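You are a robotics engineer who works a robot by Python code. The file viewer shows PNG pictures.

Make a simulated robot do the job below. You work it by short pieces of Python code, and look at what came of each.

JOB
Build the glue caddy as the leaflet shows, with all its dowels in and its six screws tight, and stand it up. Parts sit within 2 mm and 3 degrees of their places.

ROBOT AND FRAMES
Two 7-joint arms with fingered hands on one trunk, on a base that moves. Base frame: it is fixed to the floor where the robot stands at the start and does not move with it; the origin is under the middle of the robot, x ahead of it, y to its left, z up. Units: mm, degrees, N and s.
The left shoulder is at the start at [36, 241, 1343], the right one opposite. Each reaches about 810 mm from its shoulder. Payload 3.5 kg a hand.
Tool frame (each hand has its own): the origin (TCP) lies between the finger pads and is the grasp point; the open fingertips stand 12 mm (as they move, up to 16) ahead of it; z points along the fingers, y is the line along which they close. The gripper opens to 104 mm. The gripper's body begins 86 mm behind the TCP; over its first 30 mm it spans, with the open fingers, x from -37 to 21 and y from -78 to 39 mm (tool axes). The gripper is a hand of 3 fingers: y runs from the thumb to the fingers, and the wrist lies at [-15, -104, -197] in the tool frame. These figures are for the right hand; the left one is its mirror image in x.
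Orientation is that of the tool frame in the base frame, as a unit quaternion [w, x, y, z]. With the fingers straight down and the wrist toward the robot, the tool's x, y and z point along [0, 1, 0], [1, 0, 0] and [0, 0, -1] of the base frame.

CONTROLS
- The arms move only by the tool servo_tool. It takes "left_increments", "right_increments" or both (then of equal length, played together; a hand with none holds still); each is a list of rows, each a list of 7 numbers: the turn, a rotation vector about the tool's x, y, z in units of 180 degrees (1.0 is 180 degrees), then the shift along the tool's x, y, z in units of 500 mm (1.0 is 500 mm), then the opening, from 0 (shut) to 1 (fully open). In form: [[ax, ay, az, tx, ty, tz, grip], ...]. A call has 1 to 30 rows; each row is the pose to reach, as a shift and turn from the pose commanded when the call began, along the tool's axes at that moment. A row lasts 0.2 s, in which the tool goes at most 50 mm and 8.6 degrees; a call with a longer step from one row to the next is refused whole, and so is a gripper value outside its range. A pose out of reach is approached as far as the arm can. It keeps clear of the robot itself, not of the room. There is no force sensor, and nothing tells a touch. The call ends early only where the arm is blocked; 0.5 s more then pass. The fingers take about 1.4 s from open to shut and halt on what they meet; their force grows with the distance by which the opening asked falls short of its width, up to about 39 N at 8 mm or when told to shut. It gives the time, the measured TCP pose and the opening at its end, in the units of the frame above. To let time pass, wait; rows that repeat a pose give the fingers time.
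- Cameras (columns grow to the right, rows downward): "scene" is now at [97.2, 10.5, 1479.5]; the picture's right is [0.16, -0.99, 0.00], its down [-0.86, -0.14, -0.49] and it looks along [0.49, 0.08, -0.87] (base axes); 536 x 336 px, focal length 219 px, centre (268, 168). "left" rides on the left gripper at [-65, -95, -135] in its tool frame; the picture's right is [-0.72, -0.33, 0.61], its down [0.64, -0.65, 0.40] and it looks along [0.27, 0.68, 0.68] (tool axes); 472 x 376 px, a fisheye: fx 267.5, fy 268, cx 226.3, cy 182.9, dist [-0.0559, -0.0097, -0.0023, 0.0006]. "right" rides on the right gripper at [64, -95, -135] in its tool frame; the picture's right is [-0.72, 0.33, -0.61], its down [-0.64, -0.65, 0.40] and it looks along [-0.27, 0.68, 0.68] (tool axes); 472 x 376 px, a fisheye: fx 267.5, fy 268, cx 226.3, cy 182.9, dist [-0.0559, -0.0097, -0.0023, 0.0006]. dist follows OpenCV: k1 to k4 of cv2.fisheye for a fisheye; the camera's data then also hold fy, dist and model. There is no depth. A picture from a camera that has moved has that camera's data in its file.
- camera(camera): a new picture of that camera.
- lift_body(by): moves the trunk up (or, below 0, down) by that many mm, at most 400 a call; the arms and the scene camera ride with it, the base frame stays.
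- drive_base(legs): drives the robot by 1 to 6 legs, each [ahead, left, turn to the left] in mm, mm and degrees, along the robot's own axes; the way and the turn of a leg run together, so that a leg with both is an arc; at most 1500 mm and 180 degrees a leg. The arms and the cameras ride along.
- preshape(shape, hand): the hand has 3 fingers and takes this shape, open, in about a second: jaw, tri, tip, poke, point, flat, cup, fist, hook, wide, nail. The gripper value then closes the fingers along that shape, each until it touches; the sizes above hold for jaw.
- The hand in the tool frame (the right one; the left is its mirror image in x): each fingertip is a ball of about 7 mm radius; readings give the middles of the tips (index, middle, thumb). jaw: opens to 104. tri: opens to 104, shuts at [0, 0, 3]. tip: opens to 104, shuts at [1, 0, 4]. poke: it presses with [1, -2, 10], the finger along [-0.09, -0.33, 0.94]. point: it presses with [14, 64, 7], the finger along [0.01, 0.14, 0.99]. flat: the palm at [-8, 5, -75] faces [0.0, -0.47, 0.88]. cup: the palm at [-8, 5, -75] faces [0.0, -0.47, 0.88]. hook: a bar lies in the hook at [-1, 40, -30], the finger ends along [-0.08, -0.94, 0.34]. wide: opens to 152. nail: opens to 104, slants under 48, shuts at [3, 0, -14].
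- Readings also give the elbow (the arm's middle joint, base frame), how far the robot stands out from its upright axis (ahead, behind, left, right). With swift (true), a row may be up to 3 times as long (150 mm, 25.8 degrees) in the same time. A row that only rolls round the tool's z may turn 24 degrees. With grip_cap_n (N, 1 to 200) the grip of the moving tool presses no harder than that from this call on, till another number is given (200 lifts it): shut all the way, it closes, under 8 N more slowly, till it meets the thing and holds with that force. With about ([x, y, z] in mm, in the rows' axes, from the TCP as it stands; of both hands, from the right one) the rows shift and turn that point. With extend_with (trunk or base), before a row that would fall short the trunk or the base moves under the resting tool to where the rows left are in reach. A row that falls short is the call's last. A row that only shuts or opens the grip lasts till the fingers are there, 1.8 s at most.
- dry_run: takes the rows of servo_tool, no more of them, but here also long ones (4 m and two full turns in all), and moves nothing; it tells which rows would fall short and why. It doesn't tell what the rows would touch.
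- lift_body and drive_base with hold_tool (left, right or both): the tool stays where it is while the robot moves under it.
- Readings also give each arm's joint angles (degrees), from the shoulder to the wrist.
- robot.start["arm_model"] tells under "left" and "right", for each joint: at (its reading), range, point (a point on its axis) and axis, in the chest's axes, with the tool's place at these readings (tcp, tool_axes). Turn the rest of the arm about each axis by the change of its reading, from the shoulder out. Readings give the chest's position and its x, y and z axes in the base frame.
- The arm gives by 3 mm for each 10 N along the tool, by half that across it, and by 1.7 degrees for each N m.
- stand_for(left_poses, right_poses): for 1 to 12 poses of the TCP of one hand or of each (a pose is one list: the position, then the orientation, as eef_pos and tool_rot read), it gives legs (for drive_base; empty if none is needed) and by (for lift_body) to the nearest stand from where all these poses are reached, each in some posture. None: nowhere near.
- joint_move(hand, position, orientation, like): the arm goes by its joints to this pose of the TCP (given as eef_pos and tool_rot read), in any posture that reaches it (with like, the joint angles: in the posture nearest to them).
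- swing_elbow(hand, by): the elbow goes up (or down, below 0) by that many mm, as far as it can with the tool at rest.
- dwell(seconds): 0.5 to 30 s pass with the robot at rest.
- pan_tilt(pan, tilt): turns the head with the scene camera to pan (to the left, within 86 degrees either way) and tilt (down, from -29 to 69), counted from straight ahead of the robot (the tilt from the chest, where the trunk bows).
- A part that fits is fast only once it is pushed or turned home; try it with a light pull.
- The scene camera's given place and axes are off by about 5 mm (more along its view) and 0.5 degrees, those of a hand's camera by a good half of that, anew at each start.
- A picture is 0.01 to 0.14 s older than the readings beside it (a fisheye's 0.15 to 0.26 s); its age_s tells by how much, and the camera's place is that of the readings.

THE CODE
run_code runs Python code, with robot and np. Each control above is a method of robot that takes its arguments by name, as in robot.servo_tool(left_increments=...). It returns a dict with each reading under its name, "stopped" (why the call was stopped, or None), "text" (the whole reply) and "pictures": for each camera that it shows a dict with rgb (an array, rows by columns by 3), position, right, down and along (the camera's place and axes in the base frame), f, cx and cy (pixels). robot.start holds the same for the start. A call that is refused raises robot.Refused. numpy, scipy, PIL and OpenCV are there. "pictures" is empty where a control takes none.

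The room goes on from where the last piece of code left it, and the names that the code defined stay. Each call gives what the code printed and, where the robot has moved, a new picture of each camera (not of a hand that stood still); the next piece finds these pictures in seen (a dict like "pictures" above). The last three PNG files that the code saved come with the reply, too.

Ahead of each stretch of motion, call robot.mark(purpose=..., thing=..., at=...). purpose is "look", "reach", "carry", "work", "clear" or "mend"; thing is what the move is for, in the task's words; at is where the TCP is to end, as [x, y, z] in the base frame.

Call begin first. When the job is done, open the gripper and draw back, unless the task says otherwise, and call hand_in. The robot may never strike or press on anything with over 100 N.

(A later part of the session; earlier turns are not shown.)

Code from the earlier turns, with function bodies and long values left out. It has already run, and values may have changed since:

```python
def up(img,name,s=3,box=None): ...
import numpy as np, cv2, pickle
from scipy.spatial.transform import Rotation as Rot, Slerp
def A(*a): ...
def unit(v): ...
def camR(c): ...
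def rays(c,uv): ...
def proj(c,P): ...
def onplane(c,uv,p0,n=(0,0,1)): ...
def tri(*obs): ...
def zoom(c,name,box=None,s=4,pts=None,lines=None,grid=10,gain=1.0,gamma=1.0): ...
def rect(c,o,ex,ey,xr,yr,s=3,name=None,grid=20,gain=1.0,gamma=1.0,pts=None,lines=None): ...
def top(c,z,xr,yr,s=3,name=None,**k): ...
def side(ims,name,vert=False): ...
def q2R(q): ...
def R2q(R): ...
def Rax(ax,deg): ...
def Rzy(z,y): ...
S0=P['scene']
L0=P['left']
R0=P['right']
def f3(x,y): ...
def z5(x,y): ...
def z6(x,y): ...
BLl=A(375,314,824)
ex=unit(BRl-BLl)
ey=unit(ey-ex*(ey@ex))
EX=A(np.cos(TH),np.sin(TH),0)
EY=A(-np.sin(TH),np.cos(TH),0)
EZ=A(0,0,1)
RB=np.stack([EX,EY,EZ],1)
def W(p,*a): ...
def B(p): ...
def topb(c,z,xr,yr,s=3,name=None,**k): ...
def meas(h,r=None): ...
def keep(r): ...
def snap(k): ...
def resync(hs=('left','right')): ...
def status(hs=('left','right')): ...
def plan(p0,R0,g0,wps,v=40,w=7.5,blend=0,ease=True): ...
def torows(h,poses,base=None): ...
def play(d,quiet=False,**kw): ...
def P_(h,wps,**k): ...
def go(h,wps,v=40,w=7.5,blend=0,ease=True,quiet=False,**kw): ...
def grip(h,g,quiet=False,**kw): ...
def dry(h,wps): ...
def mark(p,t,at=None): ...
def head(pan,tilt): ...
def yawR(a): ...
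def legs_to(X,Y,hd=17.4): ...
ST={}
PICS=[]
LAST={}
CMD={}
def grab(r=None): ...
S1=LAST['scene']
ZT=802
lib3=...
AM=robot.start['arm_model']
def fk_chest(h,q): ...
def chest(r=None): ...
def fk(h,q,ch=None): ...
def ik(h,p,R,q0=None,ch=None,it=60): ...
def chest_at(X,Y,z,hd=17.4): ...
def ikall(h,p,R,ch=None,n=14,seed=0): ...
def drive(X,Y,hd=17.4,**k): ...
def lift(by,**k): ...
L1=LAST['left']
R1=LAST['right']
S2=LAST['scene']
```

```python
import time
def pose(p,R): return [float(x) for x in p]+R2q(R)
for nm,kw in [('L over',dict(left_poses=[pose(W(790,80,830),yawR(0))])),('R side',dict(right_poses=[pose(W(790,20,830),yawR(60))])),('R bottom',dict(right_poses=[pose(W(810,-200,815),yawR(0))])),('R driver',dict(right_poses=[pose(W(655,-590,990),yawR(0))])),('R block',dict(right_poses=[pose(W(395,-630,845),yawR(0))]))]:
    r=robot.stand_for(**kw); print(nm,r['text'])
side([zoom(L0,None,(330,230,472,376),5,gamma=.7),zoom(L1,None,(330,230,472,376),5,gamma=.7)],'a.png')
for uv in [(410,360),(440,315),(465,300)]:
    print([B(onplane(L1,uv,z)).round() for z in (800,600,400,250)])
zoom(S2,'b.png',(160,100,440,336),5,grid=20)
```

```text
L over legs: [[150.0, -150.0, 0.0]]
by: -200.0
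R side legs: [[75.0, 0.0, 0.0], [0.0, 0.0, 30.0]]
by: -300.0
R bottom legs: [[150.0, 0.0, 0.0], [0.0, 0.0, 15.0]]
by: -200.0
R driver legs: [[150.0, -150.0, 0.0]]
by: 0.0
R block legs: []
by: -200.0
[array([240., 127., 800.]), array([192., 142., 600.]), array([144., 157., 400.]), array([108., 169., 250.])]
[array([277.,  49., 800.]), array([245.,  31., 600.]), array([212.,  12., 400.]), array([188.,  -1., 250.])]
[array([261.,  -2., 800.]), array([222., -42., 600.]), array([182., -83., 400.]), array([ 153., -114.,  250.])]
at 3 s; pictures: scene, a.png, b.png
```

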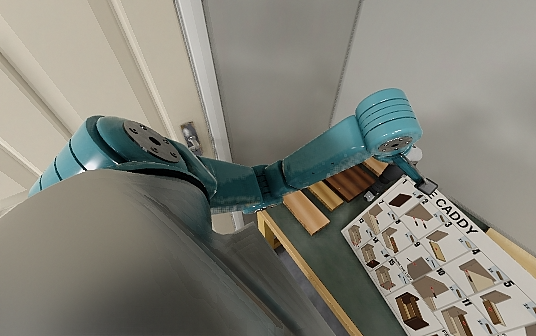

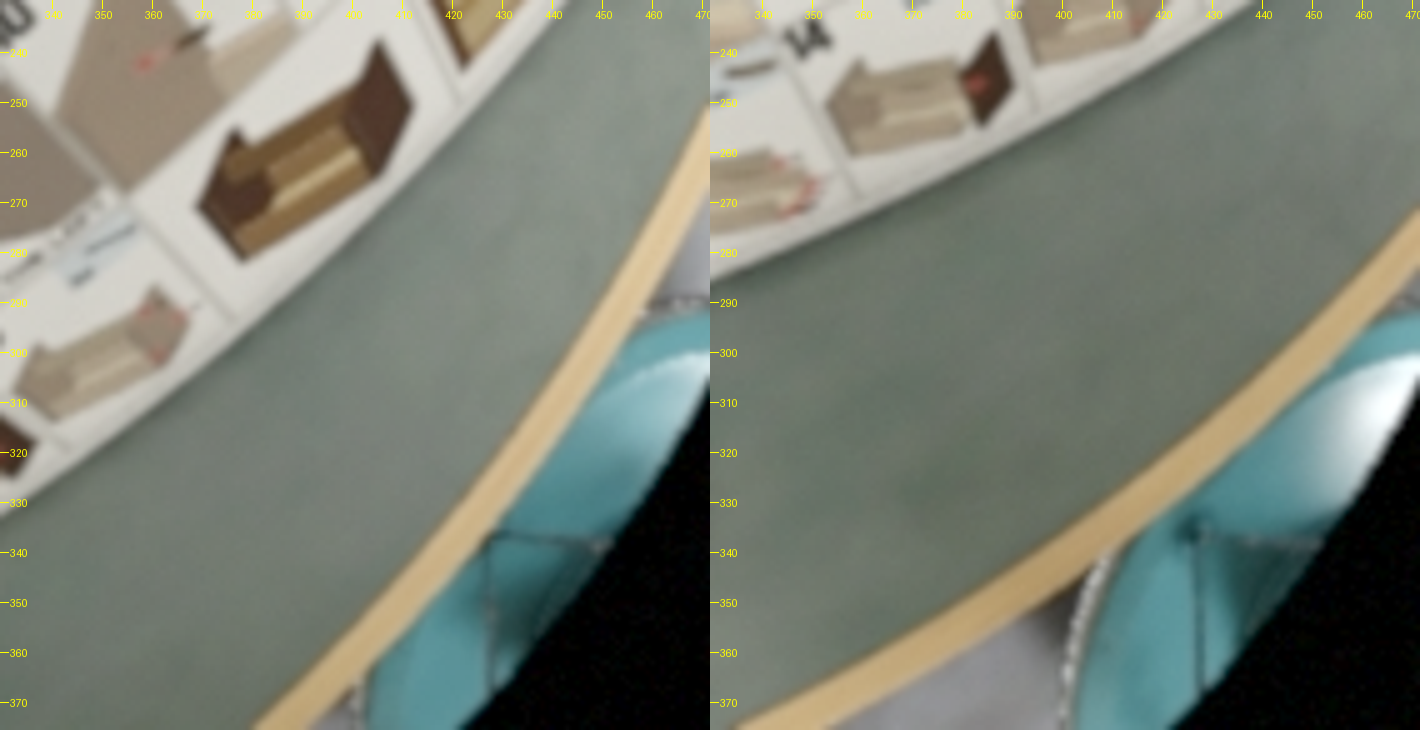

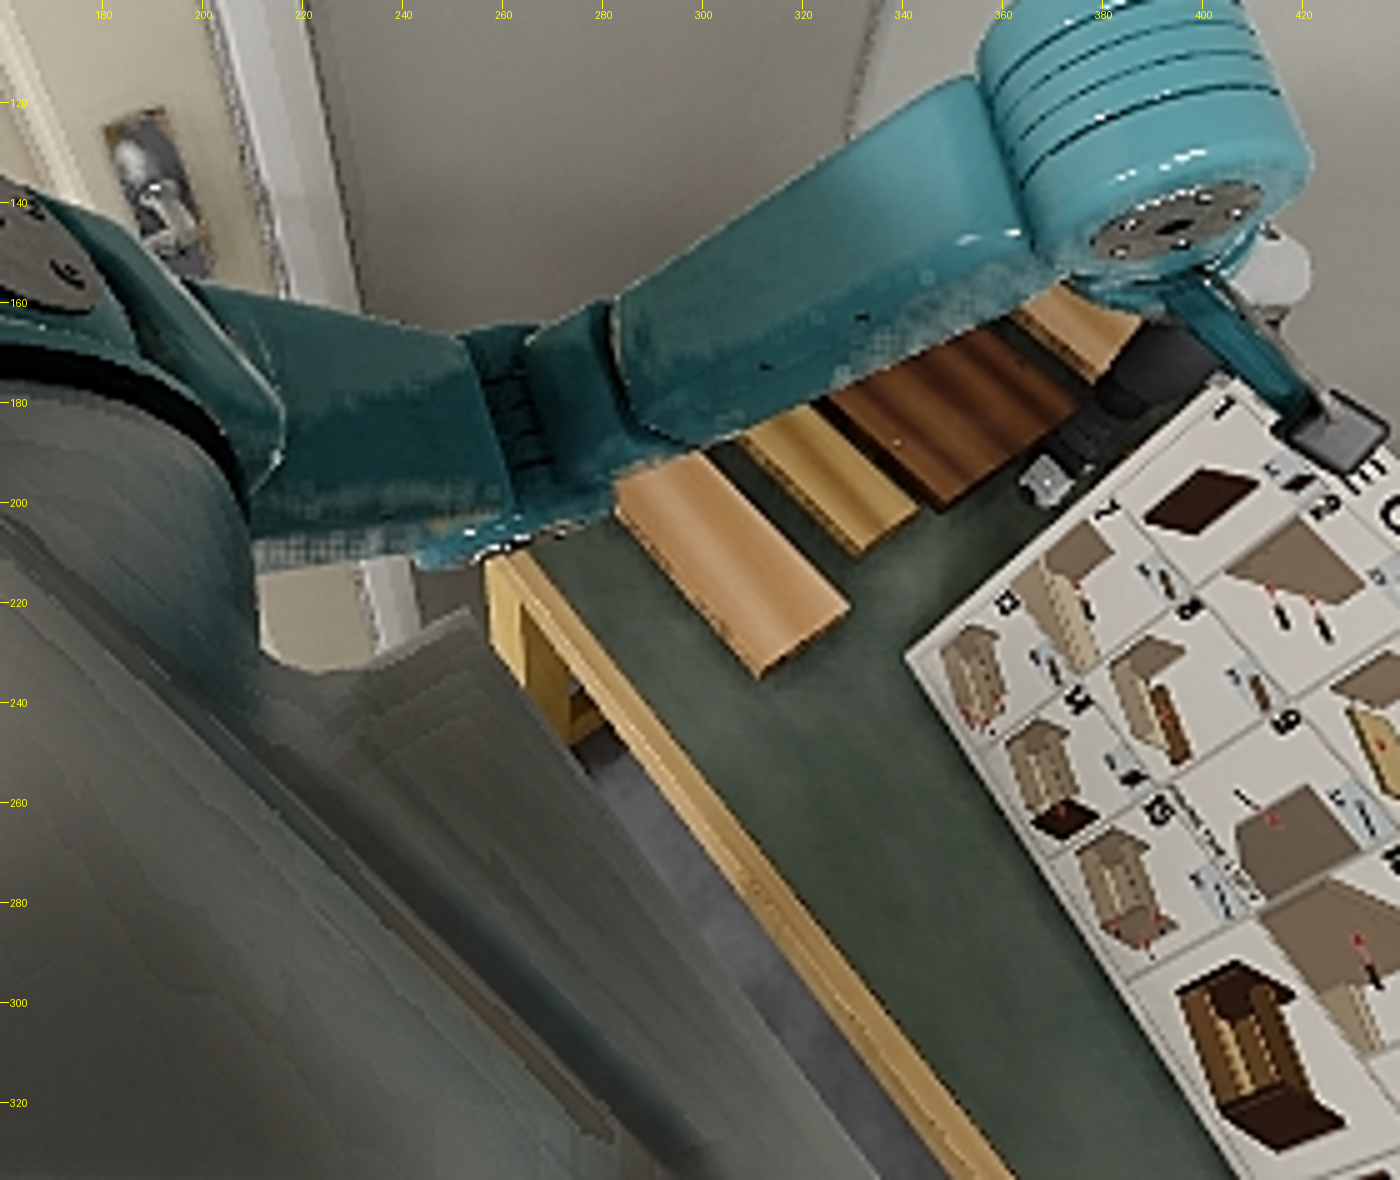

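```python
tgt=W(610,190,1150); Rt=yawR(-15)
dry('left',[(tgt,Rt,1)])
mark('look','the side panel behind the leaflet',tgt)
go('left',[(tgt,Rt,1)])
head(-5,55)
L2=snap('left'); S3=snap('scene')
topb(L2,818,(500,950),(-350,450),2,'a.png',grid=50,gamma=.75)
zoom(L2,'b.png',s=3,grid=20,gamma=.8)
```

```text
every row is in reach
left fingertips at the last pose, as now bent (base frame): [[584.0, 359.0, 1148.0], [584.0, 376.0, 1147.0], [467.0, 361.0, 1149.0]]
left bench [ 610.03  189.65 1153.3 ] off [ 0.03 -0.35  3.3 ] ang [-0.05 -0.16  0.03] open 103.7 q [58.3, 13.6, -21.3, 79.3, 27.9, -90.7, 5.6] elbow [ 286.  305. 1199.]
t 5.0 robot bench [-3.48  1.61] head 17.9 chest z 1344.0 stopped None
at 7 s; pictures: scene, left, a.png, b.png
```

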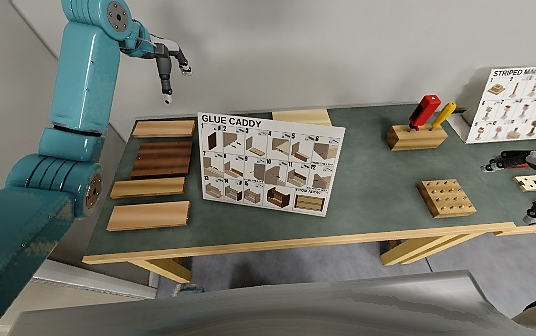

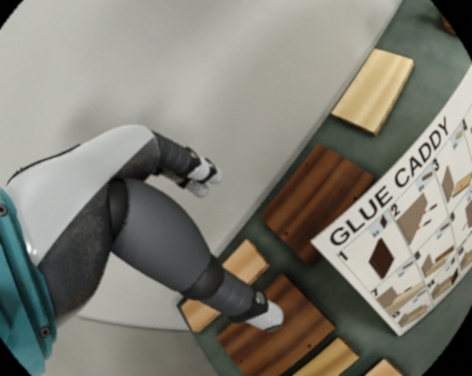

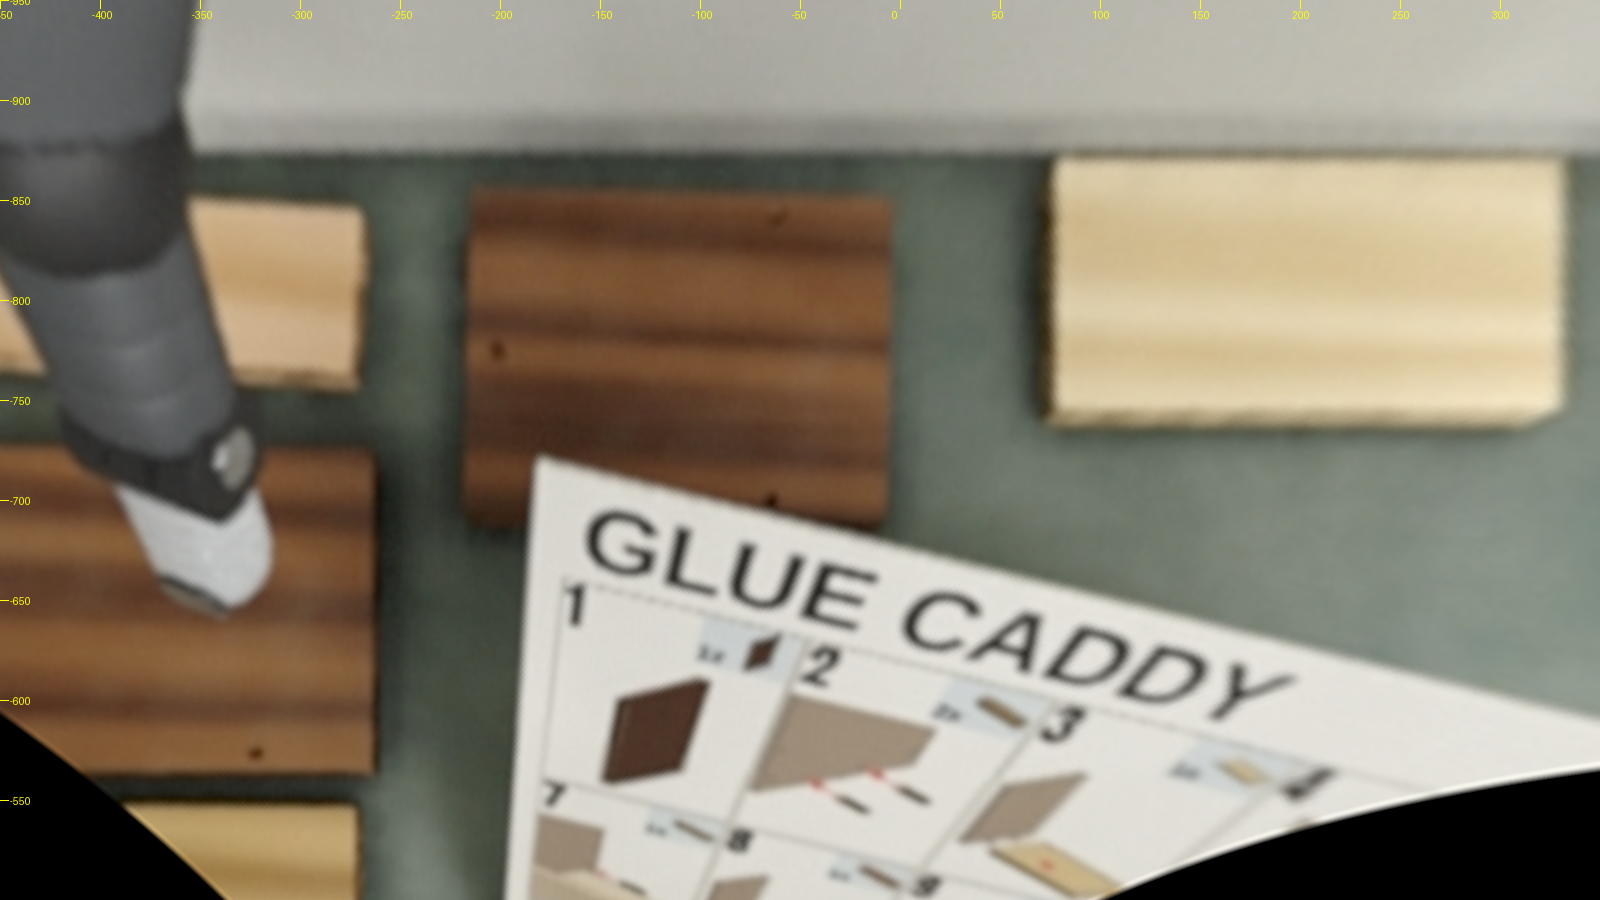

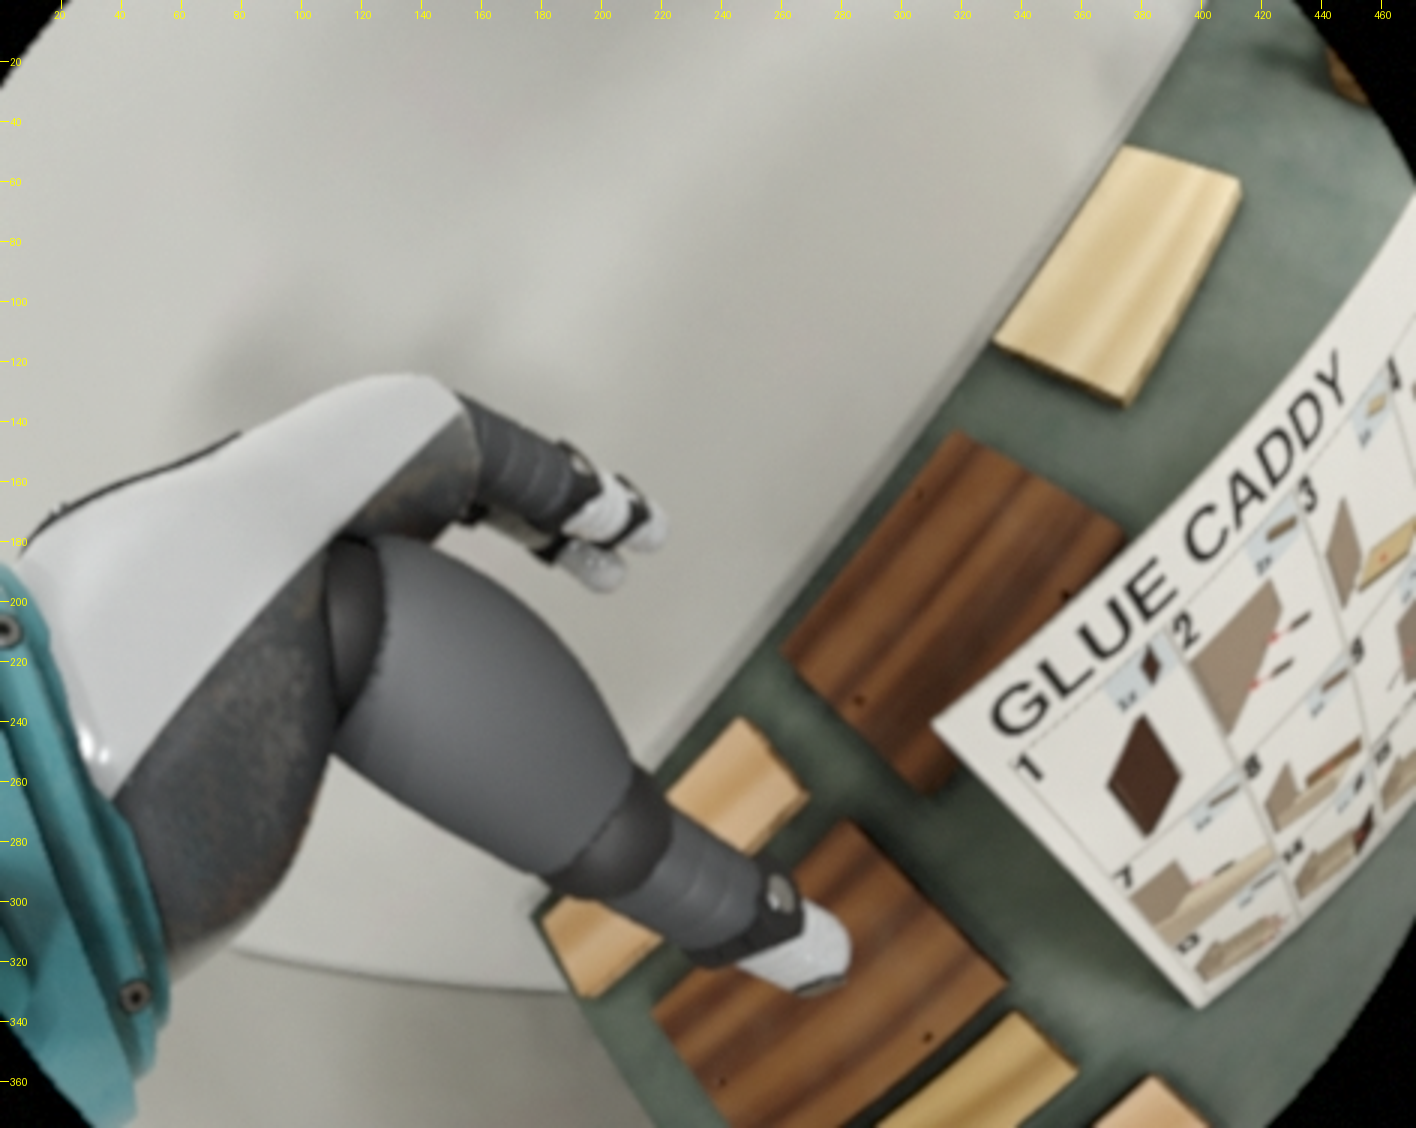

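```python
for X,z in [(700,830),(800,830),(870,830),(870,1000),(870,1200),(950,1000),(1050,1000),(1200,1000),(1400,1000)]:
    r=robot.stand_for(right_poses=[pose(W(X,-400,z),yawR(0))]); print(X,z,r['text'].replace('\n',' '))
topb(S3,818,(200,950),(-850,700),1,'a.png',grid=50,gamma=.8)
zoom(S3,'b.png',(60,90,340,336),5,grid=20,gamma=.7)
for z in (0,100,200,300): print(B(onplane(S3,(187,288),z)))
```

```text
700 830 legs: [[75.0, -75.0, 0.0]] by: -200.0
800 830 legs: [[150.0, -75.0, 0.0], [0.0, 0.0, 15.0]] by: -200.0
870 830 legs: [[150.0, -150.0, 0.0], [0.0, 0.0, 30.0]] by: -200.0
870 1000 legs: [[150.0, -150.0, 0.0], [0.0, 0.0, 30.0]] by: -100.0
870 1200 legs: [[150.0, -225.0, 0.0], [0.0, 0.0, 30.0]] by: 0.0
950 1000 legs: [[150.0, -300.0, 0.0], [0.0, 0.0, 60.0]] by: -100.0
1050 1000 legs: None by: None
1200 1000 legs: None by: None
1400 1000 legs: None by: None
[303.02 466.2    0.  ]
[289.31 434.59 100.  ]
[275.6  402.99 200.  ]
[261.9  371.39 300.  ]
at 7 s; pictures: scene, a.png, b.png
```

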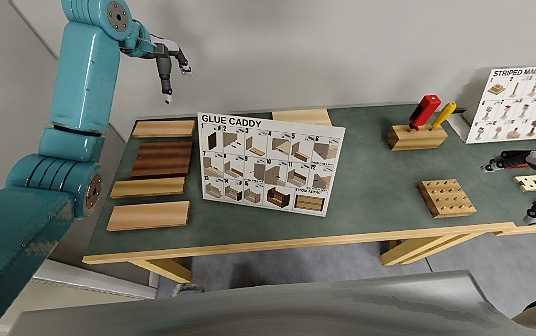

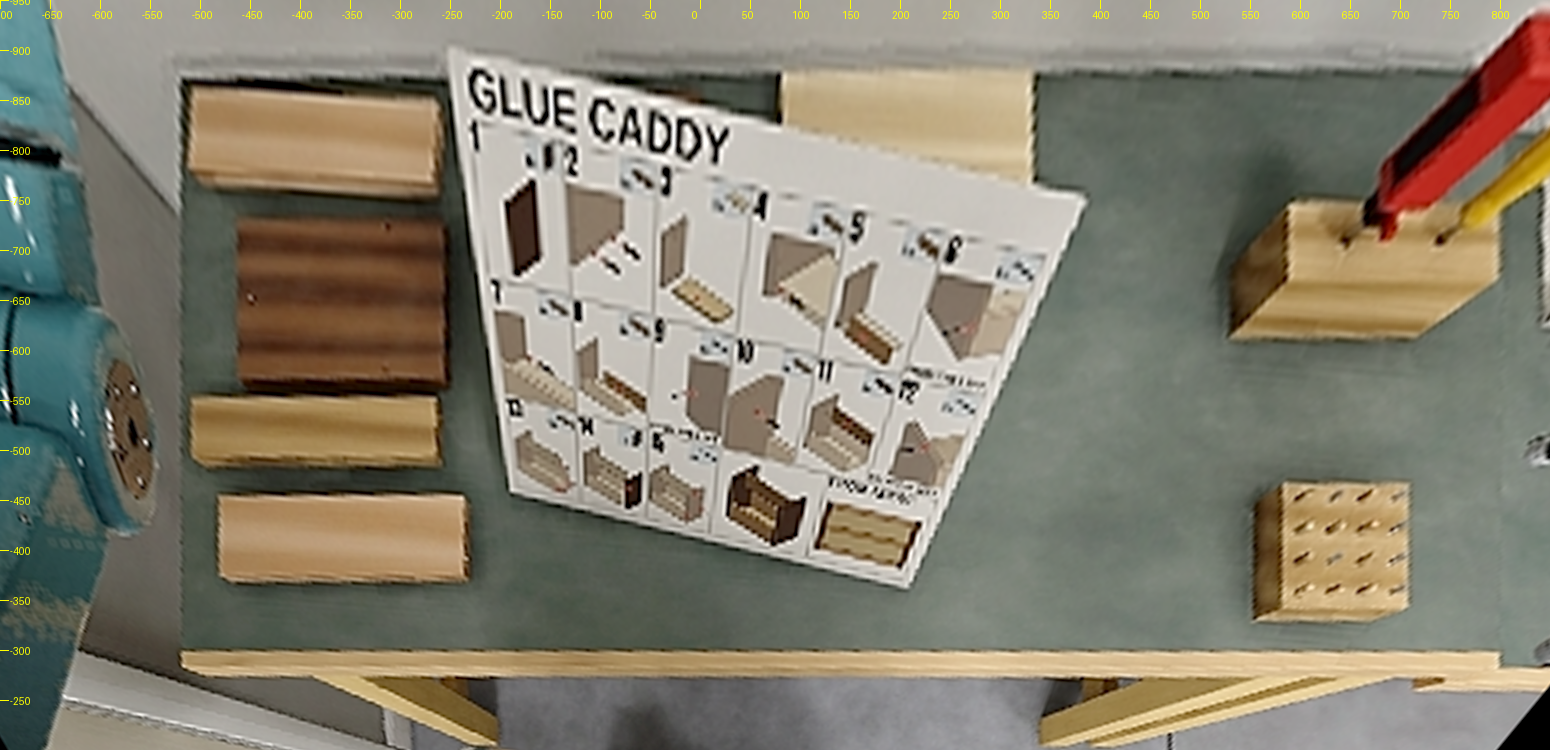

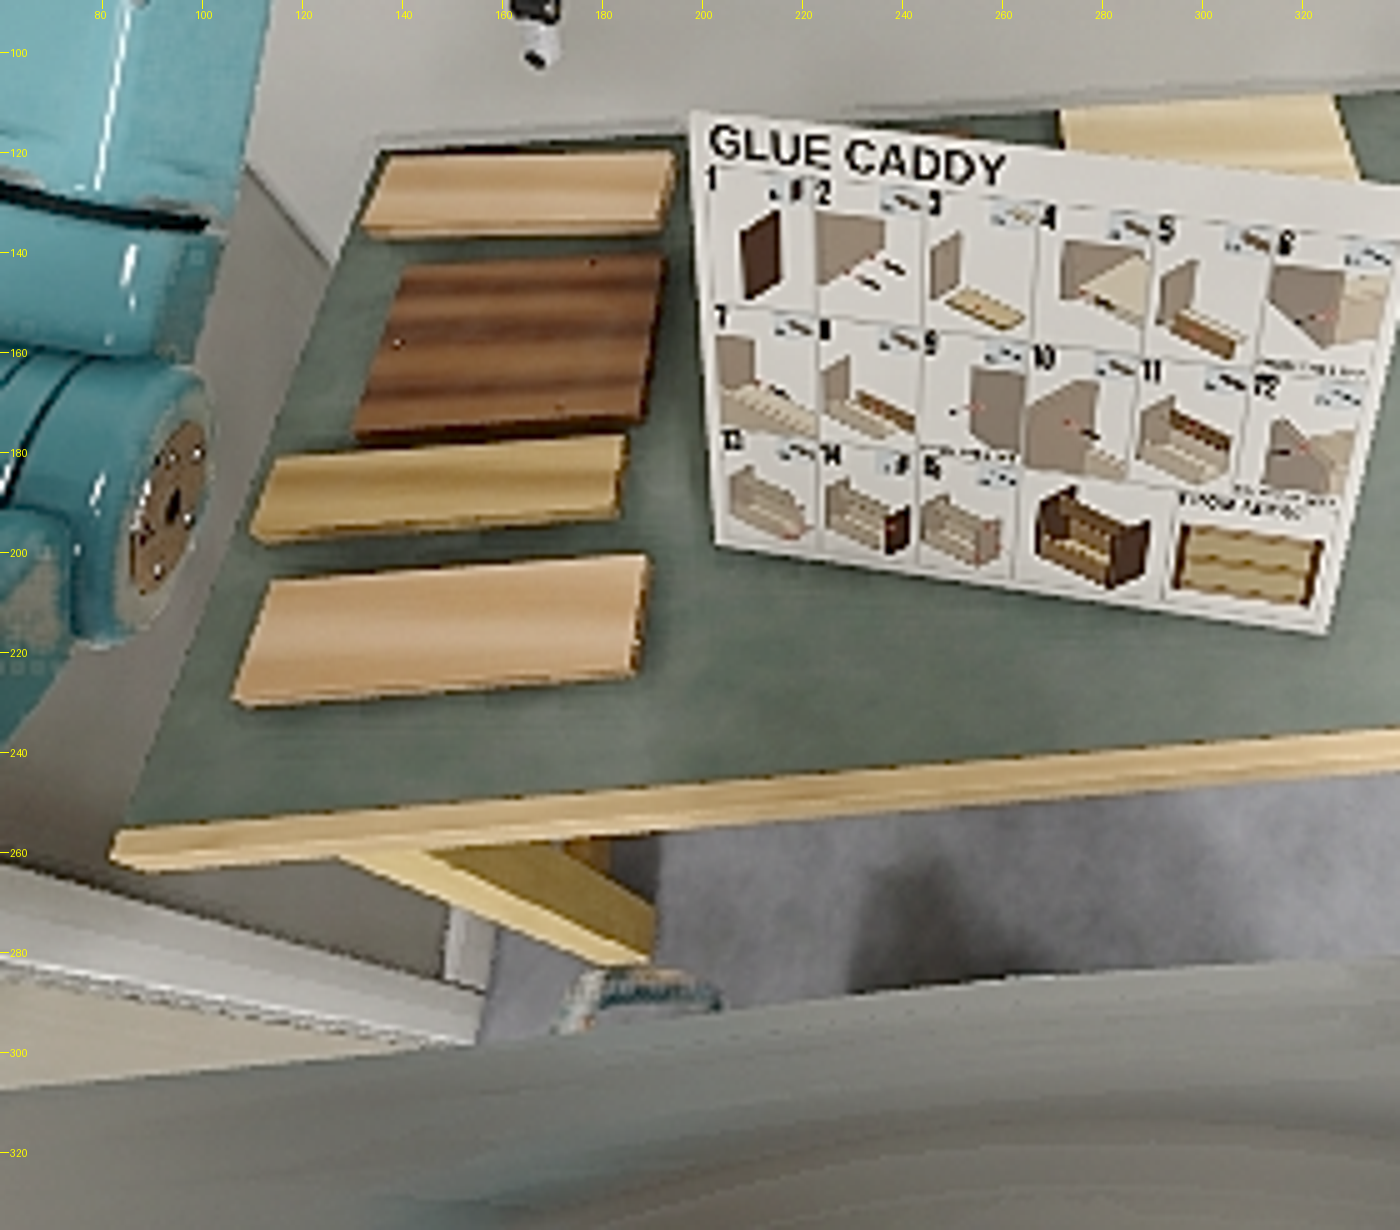

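```python
lib4 = r'''
from scipy.optimize import least_squares
from scipy.ndimage import map_coordinates, gaussian_filter1d
CAL=globals().get('CAL',{k:np.zeros(6) for k in ('left','right','scene')})
def cc(c,cal=None,extra=None):
    """camera with the mount correction (camera axes: shift mm, turn deg)"""
    d=(cal or CAL)[c['name']] 
    if extra is not None: d=d+extra
    R0=c.get('_R0'); 
    if R0 is None: R0=camR(c); c['_R0']=R0; c['_p0']=A(c['position'])
    R=R0@Rot.from_rotvec(np.radians(d[3:])).as_matrix()
    o=dict(c); o['position']=c['_p0']+R0@d[:3]; o['right'],o['down'],o['along']=R[:,0],R[:,1],R[:,2]; return o
class Box:
    def __init__(s,name,c,R,dims): s.name=name; s.c=A(c); s.R=R; s.h=A(dims)/2
    def edges(s):
        out=[]
        for ax in range(3):
            a,b=[i for i in range(3) if i!=ax]
            for sa in(-1,1):
                for sb in(-1,1):
                    m=np.zeros(3); m[a]=sa*s.h[a]; m[b]=sb*s.h[b]; d=np.zeros(3); d[ax]=s.h[ax]
                    out.append((s.c+s.R@(m-d),s.c+s.R@(m+d),s.R[:,a]*sa,s.R[:,b]*sb))
        return out
    def hides(s,o,P,shrink=.6):
        ol=(o-s.c)@s.R; d=(P-o)@s.R; h=np.maximum(s.h-shrink,.05)
        with np.errstate(all='ignore'):
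            t1=(-h-ol)/d; t2=(h-ol)/d
        tn=np.minimum(t1,t2).max(1); tf=np.maximum(t1,t2).min(1)
        return (tn<tf)&(tn<1)&(tf>0)
    def dist(s,P):
        q=np.abs((np.atleast_2d(P)-s.c)@s.R)-s.h; return np.linalg.norm(np.maximum(q,0),axis=1)+np.minimum(q.max(1),0)
def flat(name,X,Y,zb,yaw,dims): return Box(name,W(X,Y,zb+dims[2]/2),Rax(EZ,yaw)@RB,dims)
def handmask(c,grow=5):
    if c['name']=='scene': m=np.zeros(c['rgb'].shape[:2],np.uint8)
    else:
        m=np.zeros((376,472),np.uint8)
        cv2.circle(m,(226,183),int(262),1,-1); m=1-m
    for p in c.get('masks',[]): cv2.fillPoly(m,[np.array(p,np.int32)],1)
    return cv2.dilate(m,np.ones((grow,grow),np.uint8))
JAWL=[(0,180),(80,140),(135,120),(160,130),(200,148),(224,168),(218,186),(200,200),(170,190),(150,180),(190,205),(215,250),(265,285),(286,312),(275,334),(230,325),(185,300),(112,255),(95,300),(55,330),(45,376),(0,376)]
JAWR=[(472,165),(440,165),(375,135),(305,118),(262,140),(225,168),(245,200),(275,190),(240,245),(185,280),(162,315),(175,333),(220,322),(300,275),(338,245),(350,290),(395,325),(400,376),(472,376)]
def samples(c,boxes,occ,step=5,skip=()):
    """visible edge sample points: (box idx, edge idx, t)"""
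    out=[]; o=c['position']; H,Wd=c['rgb'].shape[:2]; m=handmask(c)
    for bi,b in enumerate(boxes):
        for ei,(p,q,n1,n2) in enumerate(b.edges()):
            mid=(p+q)/2; v=unit(o-mid); f1,f2=v@n1,v@n2
            if max(f1,f2)<=0.02 or (b.name,ei) in skip: continue
            uv=proj(c,np.array([p,q])); L=np.linalg.norm(uv[0]-uv[1])
            if L<7: continue
            n=int(min(40,max(1,L/step))); ts=(np.arange(n)+.5)/n; mg=min(.3,3/L); ts=mg+ts*(1-2*mg)
            Pw=p+ts[:,None]*(q-p); uv=proj(c,Pw)
            ok=((Pw-o)@c['along']>0)&(uv[:,0]>5)&(uv[:,0]<Wd-6)&(uv[:,1]>5)&(uv[:,1]<H-6)
            for bb in list(boxes)+list(occ):
                if bb is not b: ok&=~bb.hides(o,Pw,shrink=.6 if bb in boxes else -4)
            for t,u,k in zip(ts,uv,ok):
                if k and not m[int(round(u[1])),int(round(u[0]))]: out.append((bi,ei,t,f1>0 and f2>0))
    return out
def segs(boxes): return np.array([[(e[0],e[1]) for e in b.edges()] for b in boxes])
def search(c,S,smp,rng=3,minc=4):
    if not smp: return None
    bi,ei,t,cr=[np.array(a) for a in zip(*smp)]; p=S[bi,ei,0]; q=S[bi,ei,1]; Pw=p+t[:,None]*(q-p)
    uv=proj(c,Pw); tg=proj(c,Pw+(q-p)*.002)-uv; tg/=np.linalg.norm(tg,axis=1,keepdims=True); nr=np.stack([-tg[:,1],tg[:,0]],1)
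    ss=np.arange(-rng-2,rng+2.01,.25); al=np.arange(-2,2.1,1)
    G=uv[:,None,None]+ss[None,:,None,None]*nr[:,None,None]+al[None,None,:,None]*tg[:,None,None]
    img=c['rgb'].astype(np.float32)
    g=G.reshape(len(uv),-1,2).astype(np.float32)
    pr=cv2.remap(img,g[...,0],g[...,1],cv2.INTER_CUBIC).reshape(len(uv),len(ss),len(al),3).mean(2)
    d=gaussian_filter1d(pr,2.4,axis=1,order=1)*4; dl=d.mean(2,keepdims=True)
    mag=np.sqrt((dl[...,0]**2)+4*((d-dl)**2).sum(2))
    sc=mag*np.exp(-(ss/(1.3*rng))**2)[None]; sc[:,np.abs(ss)>rng]=0
    pk=np.zeros_like(sc,bool); pk[:,1:-1]=(mag[:,1:-1]>=mag[:,:-2])&(mag[:,1:-1]>=mag[:,2:]); sc*=pk
    k=np.clip(sc.argmax(1),1,len(ss)-2); i=np.arange(len(k)); a,b_,c_=mag[i,k-1],mag[i,k],mag[i,k+1]
    off=ss[k]+.25*np.clip(.5*(a-c_)/np.minimum(a-2*b_+c_,-1e-6),-1,1); ok=(sc.max(1)>0)&(b_>minc)
    w=np.minimum(1,b_/15)
    return dict(bi=bi[ok],ei=ei[ok],t=t[ok],uv=(uv+off[:,None]*nr)[ok],nr=nr[ok],w=w[ok])
def efit(pics,model,par,free,occ=(),rngs=(5,3,2,1.5),calfree=(),picsig=None,skip=(),verbose=True,step=5,extra=None,calsig=None):
    """par: dict of values; free: dict name->prior sigma"""
    par=dict(par); names=list(free); p0=A([par[n] for n in names]); sg=A([free[n] for n in names])
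    nc=6*len(calfree); npc=6*len(pics) if picsig is not None else 0
    cs=np.concatenate([calsig if calsig is not None else (A(5,5,7,.5,.5,.5) if k=='scene' else A(3,3,4,.3,.3,.3)) for k in calfree]) if nc else np.zeros(0)
    c0=np.concatenate([CAL[k] for k in calfree]) if nc else np.zeros(0)
    cp=c0 if calsig is not None else c0*0
    x=np.r_[p0,c0,np.zeros(npc)]; n=len(names)
    def unpack(x):
        pp=dict(par); pp.update(zip(names,x[:n])); cal=dict(CAL)
        for i,k in enumerate(calfree): cal[k]=x[n+6*i:n+6*i+6]
        cams=[cc(c,cal,x[n+nc+6*i:n+nc+6*i+6] if npc else None) for i,c in enumerate(pics)]
        return pp,cal,cams
    for rng in rngs:
        pp,cal,cams=unpack(x); bx=model(pp); S=segs(bx)
        obs=[search(c,S,samples(c,bx,occ,step,skip),rng) for c in cams]
        def res(x,parts=False):
            pp,cal,cams=unpack(x); S=segs(model(pp)); rs=[]
            for c,o in zip(cams,obs):
                if o is None or len(o['t'])==0: rs.append(np.zeros(0)); continue
                p=S[o['bi'],o['ei'],0]; q=S[o['bi'],o['ei'],1]
                rs.append(((proj(c,p+o['t'][:,None]*(q-p))-o['uv'])*o['nr']).sum(1))
            if parts: return rs
            sc=max(.35,rng/4); e=np.concatenate([r*o['w'] for r,o in zip(rs,obs) if len(r)])
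            e=np.sign(e)*sc*np.sqrt(np.log1p((e/sc)**2))/.7
            ex=extra(pp,cams) if extra else []
            return np.r_[e,(x[:n]-p0)/sg,(x[n:n+nc]-cp)/cs,(x[n+nc:]/np.tile([picsig[0]]*3+[picsig[1]]*3,len(pics))) if npc else [],ex]
        sol=least_squares(res,x,x_scale='jac',max_nfev=12,diff_step=None); x=sol.x
    pp,cal,cams=unpack(x)
    if verbose:
        try: sd=np.sqrt(np.diag(np.linalg.inv(sol.jac.T@sol.jac)))
        except Exception: sd=np.zeros(len(x))
        print(' '.join('%s=%.2f(%.2f)'%(k,pp[k],sd[i]) for i,k in enumerate(names)))
        for i,k in enumerate(calfree): print('cal',k,cal[k],sd[n+6*i:n+6*i+6])
        print('resid',[(c['id'],len(r),round(float(np.median(np.abs(r))),2)) for c,r in zip(pics,res(x,True)) if len(r)])
        if npc and verbose>1: print(x[n+nc:].reshape(-1,6))
    return pp,cal,cams
def overlay(c,boxes,name=None,box=None,s=3,occ=(),pts=None,allv=False,**k):
    lines=[]
    for b in boxes:
        for p,q,n1,n2 in b.edges():
            v=c['position']-(p+q)/2
            if max(v@n1,v@n2)<=0 and not allv: continue
            Pw=p+np.linspace(0,1,41)[:,None]*(q-p); ok=(Pw-c['position'])@c['along']>0
            if not allv:
                for bb in list(boxes)+list(occ):
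                    if bb is not b: ok&=~bb.hides(c['position'],Pw)
            uv=proj(c,Pw)
            lines+=[uv[i:i+2] for i in range(0,40,2) if ok[i] and ok[i+1]]
    return zoom(c,name,box,s,lines=lines,pts=None if pts is None else proj(c,np.asarray(pts,float).reshape(-1,3)),**k)
'''
open('lib4.py','w').write(lib4); exec(lib4)
print([(c['id'],c['name'],c['t']) for c in PICS])
S0,R0,L0=PICS[0],PICS[1],PICS[2]; print(S0['name'],R0['name'],L0['name'])
for c in (L0,L1,L2): c['masks']=[JAWL]
for c in (R0,R1): c['masks']=[JAWR]
S0['masks']=[[(0,200),(95,165),(135,20),(170,0),(255,70),(235,130),(185,100),(160,190),(130,220),(536,290),(536,336),(0,336)]]
S1['masks']=[[(0,336),(20,190),(90,110),(250,160),(355,115),(385,85),(425,110),(440,195),(370,205),(365,170),(285,200),(240,218),(350,336)]]
S2['masks']=S1['masks']; S3['masks']=[[(0,0),(195,0),(195,105),(110,110),(100,215),(0,336)],[(478,145),(536,145),(536,230),(478,230)]]
def leafbox(p):
    R=Rax(EZ,p['lyaw'])@RB@Rax((0,1,0),p['ltilt']); return Box('leaf',W(p['lX'],p['lY'],p['lz'])+R@A(1,0,p['lH']/2),R,(2,p['lW'],p['lH']))
def m0(p):
    z=p['zt']
    return [flat('rail1',p['r1X'],p['r1Y'],z,p['r1a'],(p['rW'],p['L'],p['rT'])),flat('handle',p['hX'],p['hY'],z,p['ha'],(p['hW'],p['L'],p['hT'])),
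            flat('A',p['AX'],p['AY'],z,p['Aa'],(p['sW'],p['sH'],p['sT'])),flat('B',p['BX'],p['BY'],z,p['Ba'],(p['sW'],p['sH'],p['sT'])),
            flat('rail2',p['r2X'],p['r2Y'],z,p['r2a'],(p['rW'],p['L'],p['rT'])),flat('bottom',p['bX'],p['bY'],z,p['ba'],(p['bW'],p['L'],p['bT'])),
            flat('block',p['kX'],p['kY'],z,p['ka'],(p['kW'],p['kW'],p['kT'])),flat('rack',p['cX'],p['cY'],z,p['ca'],(p['cW'],p['cL'],p['cT'])),leafbox(p)]
G=dict(zt=802,L=252,rW=82,rT=16,hW=62,hT=16,sW=162,sH=212,sT=16,bW=126,bT=18,r1X=410,r1Y=366,r1a=0,hX=520,hY=394,ha=0,AX=646,AY=368,Aa=0,BX=772,BY=110,Ba=-1,r2X=810,r2Y=392,r2a=-1.5,bX=810,bY=-202,ba=0,
 kX=394,kY=-626,ka=0,kW=122,kT=31,cX=654,cY=-633,ca=0,cW=68,cL=190,cT=72,lX=412,lY=-8,lz=803,lyaw=-13.4,ltilt=30,lW=415,lH=300)
ims=[overlay(cc(c),m0(G),s=1.6,grid=0) for c in (L1,L2,R1,S3)]
side([side(ims[:2],None),side(ims[2:],None)],'a.png',vert=True)
```

```text
[(0, 'scene', 0.0), (1, 'right', 0.0), (2, 'left', 0.0), (3, 'scene', 1.5), (4, 'right', 1.5), (5, 'left', 1.5), (6, 'scene', 3.1), (7, 'right', 3.1), (8, 'left', 3.1), (9, 'left', 6.7), (10, 'scene', 6.7)]
scene right left
at 7 s; pictures: a.png
```

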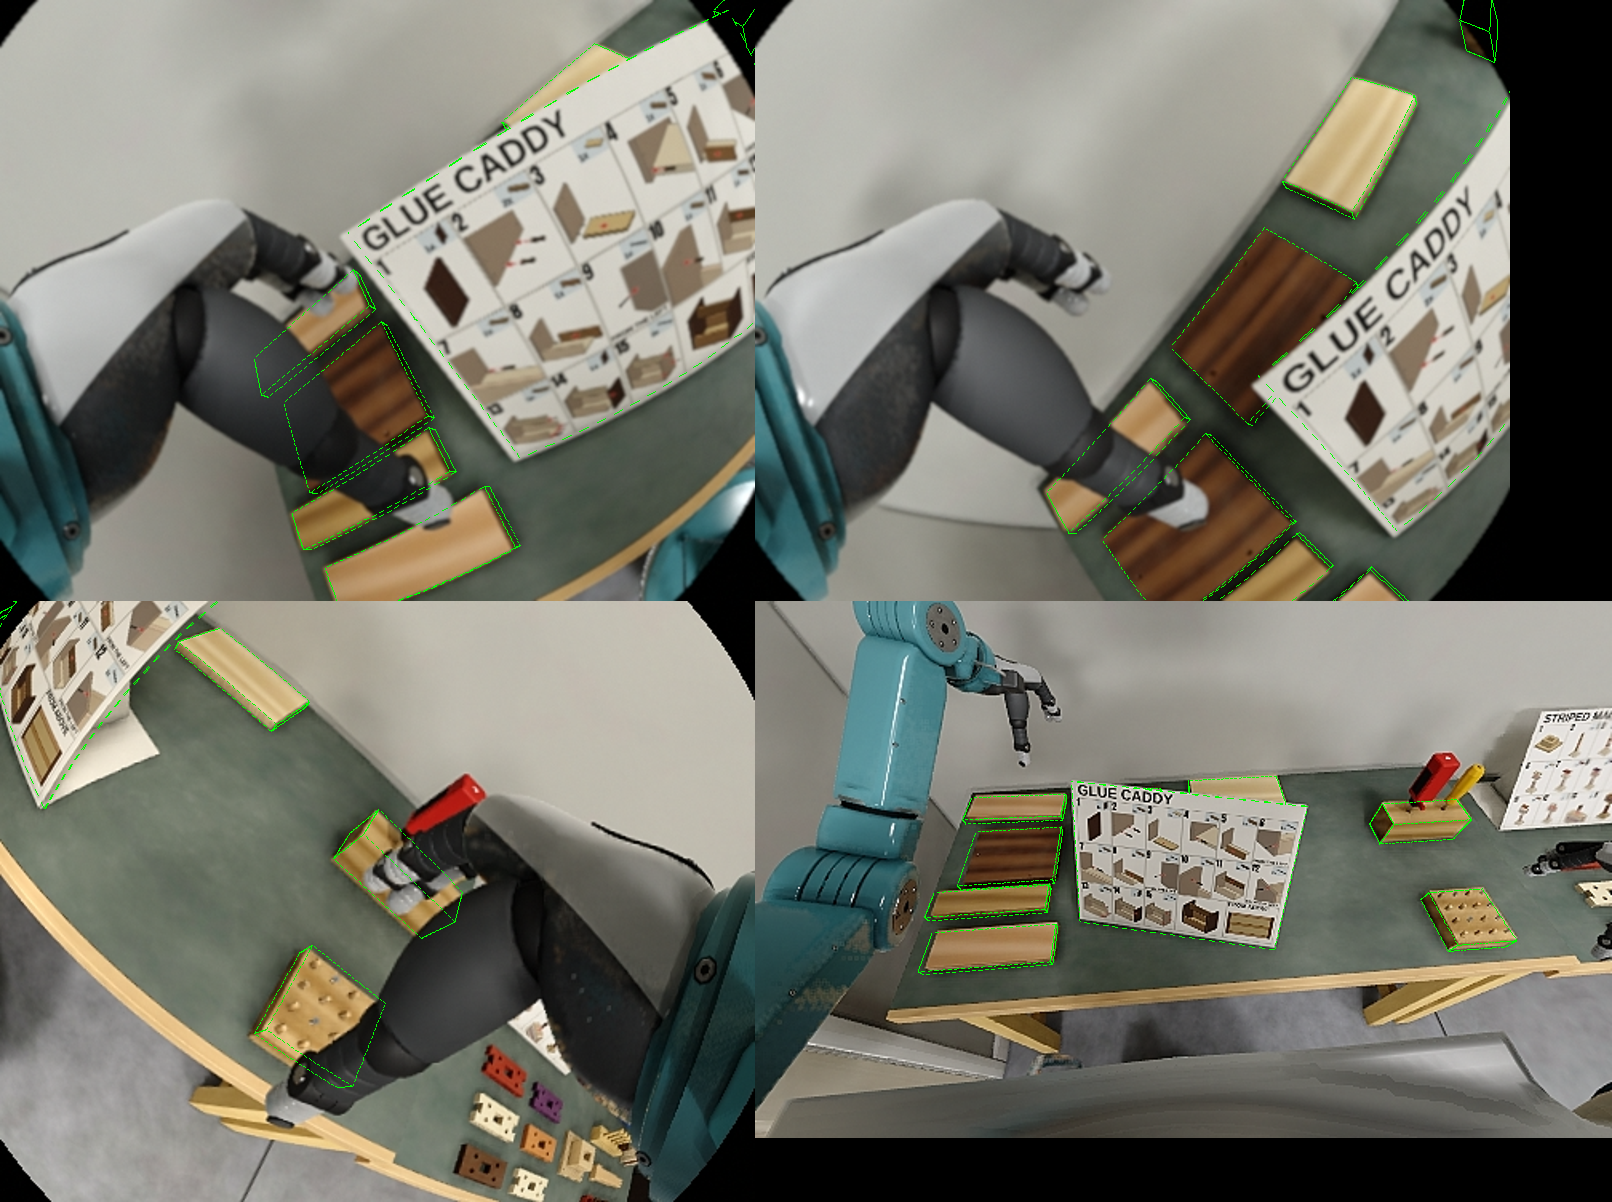

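```python
G['lH']=308;G['lW']=420
fr={k:8 for k in G}
for k in G:
    if k.endswith('a') or k in('lyaw','ltilt'): fr[k]=3
for k in ('rT','hT','sT','bT'): fr[k]=3
t0=time.time()
G1,cal,cams=efit([S0,S1,S2,S3,L0,L1,L2,R0,R1],m0,G,fr,rngs=(6,4,2,1.5),calfree=('left','right','scene'),picsig=(.4,.05),step=7)
print(time.time()-t0)
ims=[overlay(cams[i],m0(G1),s=1.6,grid=0) for i in (5,6,7,3)]
side([side(ims[:2],None),side(ims[2:],None)],'a.png',vert=True)
```

```text
zt=802.00(2.49) L=251.35(0.89) rW=86.13(0.71) rT=2.80(0.88) hW=62.10(0.86) hT=13.32(1.35) sW=161.32(0.92) sH=211.48(0.88) sT=13.09(1.23) bW=123.64(0.86) bT=15.90(0.69) r1X=409.11(1.26) r1Y=372.90(1.42) r1a=0.26(0.28) hX=516.75(1.44) hY=397.01(1.62) ha=-0.47(0.31) AX=645.70(1.68) AY=368.63(1.70) Aa=-0.17(0.30) BX=773.83(1.90) BY=110.07(1.53) Ba=-1.24(0.35) r2X=811.06(2.05) r2Y=400.32(2.02) r2a=-3.31(0.38) bX=806.21(1.95) bY=-202.23(1.66) ba=-0.03(0.26) kX=384.85(1.62) kY=-622.36(1.89) ka=0.07(0.32) kW=120.55(0.62) kT=35.00(0.76) cX=647.98(2.03) cY=-631.08(2.17) ca=-0.25(0.39) cW=71.64(0.98) cL=189.87(1.35) cT=68.42(0.75) lX=406.26(1.05) lY=-4.24(1.02) lz=805.04(2.42) lyaw=-13.78(0.11) ltilt=30.26(0.15) lW=420.88(0.96) lH=300.26(0.86)
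cal left [ 2.99 -0.66  1.22 -0.15 -0.07 -0.  ] [1.46 1.42 1.71 0.1  0.1  0.09]
cal right [ 2.36  1.17  3.1   0.02 -0.24 -0.15] [1.91 1.66 1.78 0.14 0.14 0.1 ]
cal scene [ 2.96  1.35 -8.74 -0.45 -0.4   0.2 ] [1.28 1.7  1.8  0.1  0.1  0.09]
resid [(0, 151, 0.1), (3, 94, 0.08), (6, 110, 0.1), (10, 292, 0.15), (2, 239, 0.12), (8, 229, 0.15), (9, 248, 0.19), (1, 122, 0.18), (7, 139, 0.12)]
18.98198175430298
at 7 s; pictures: a.png
```

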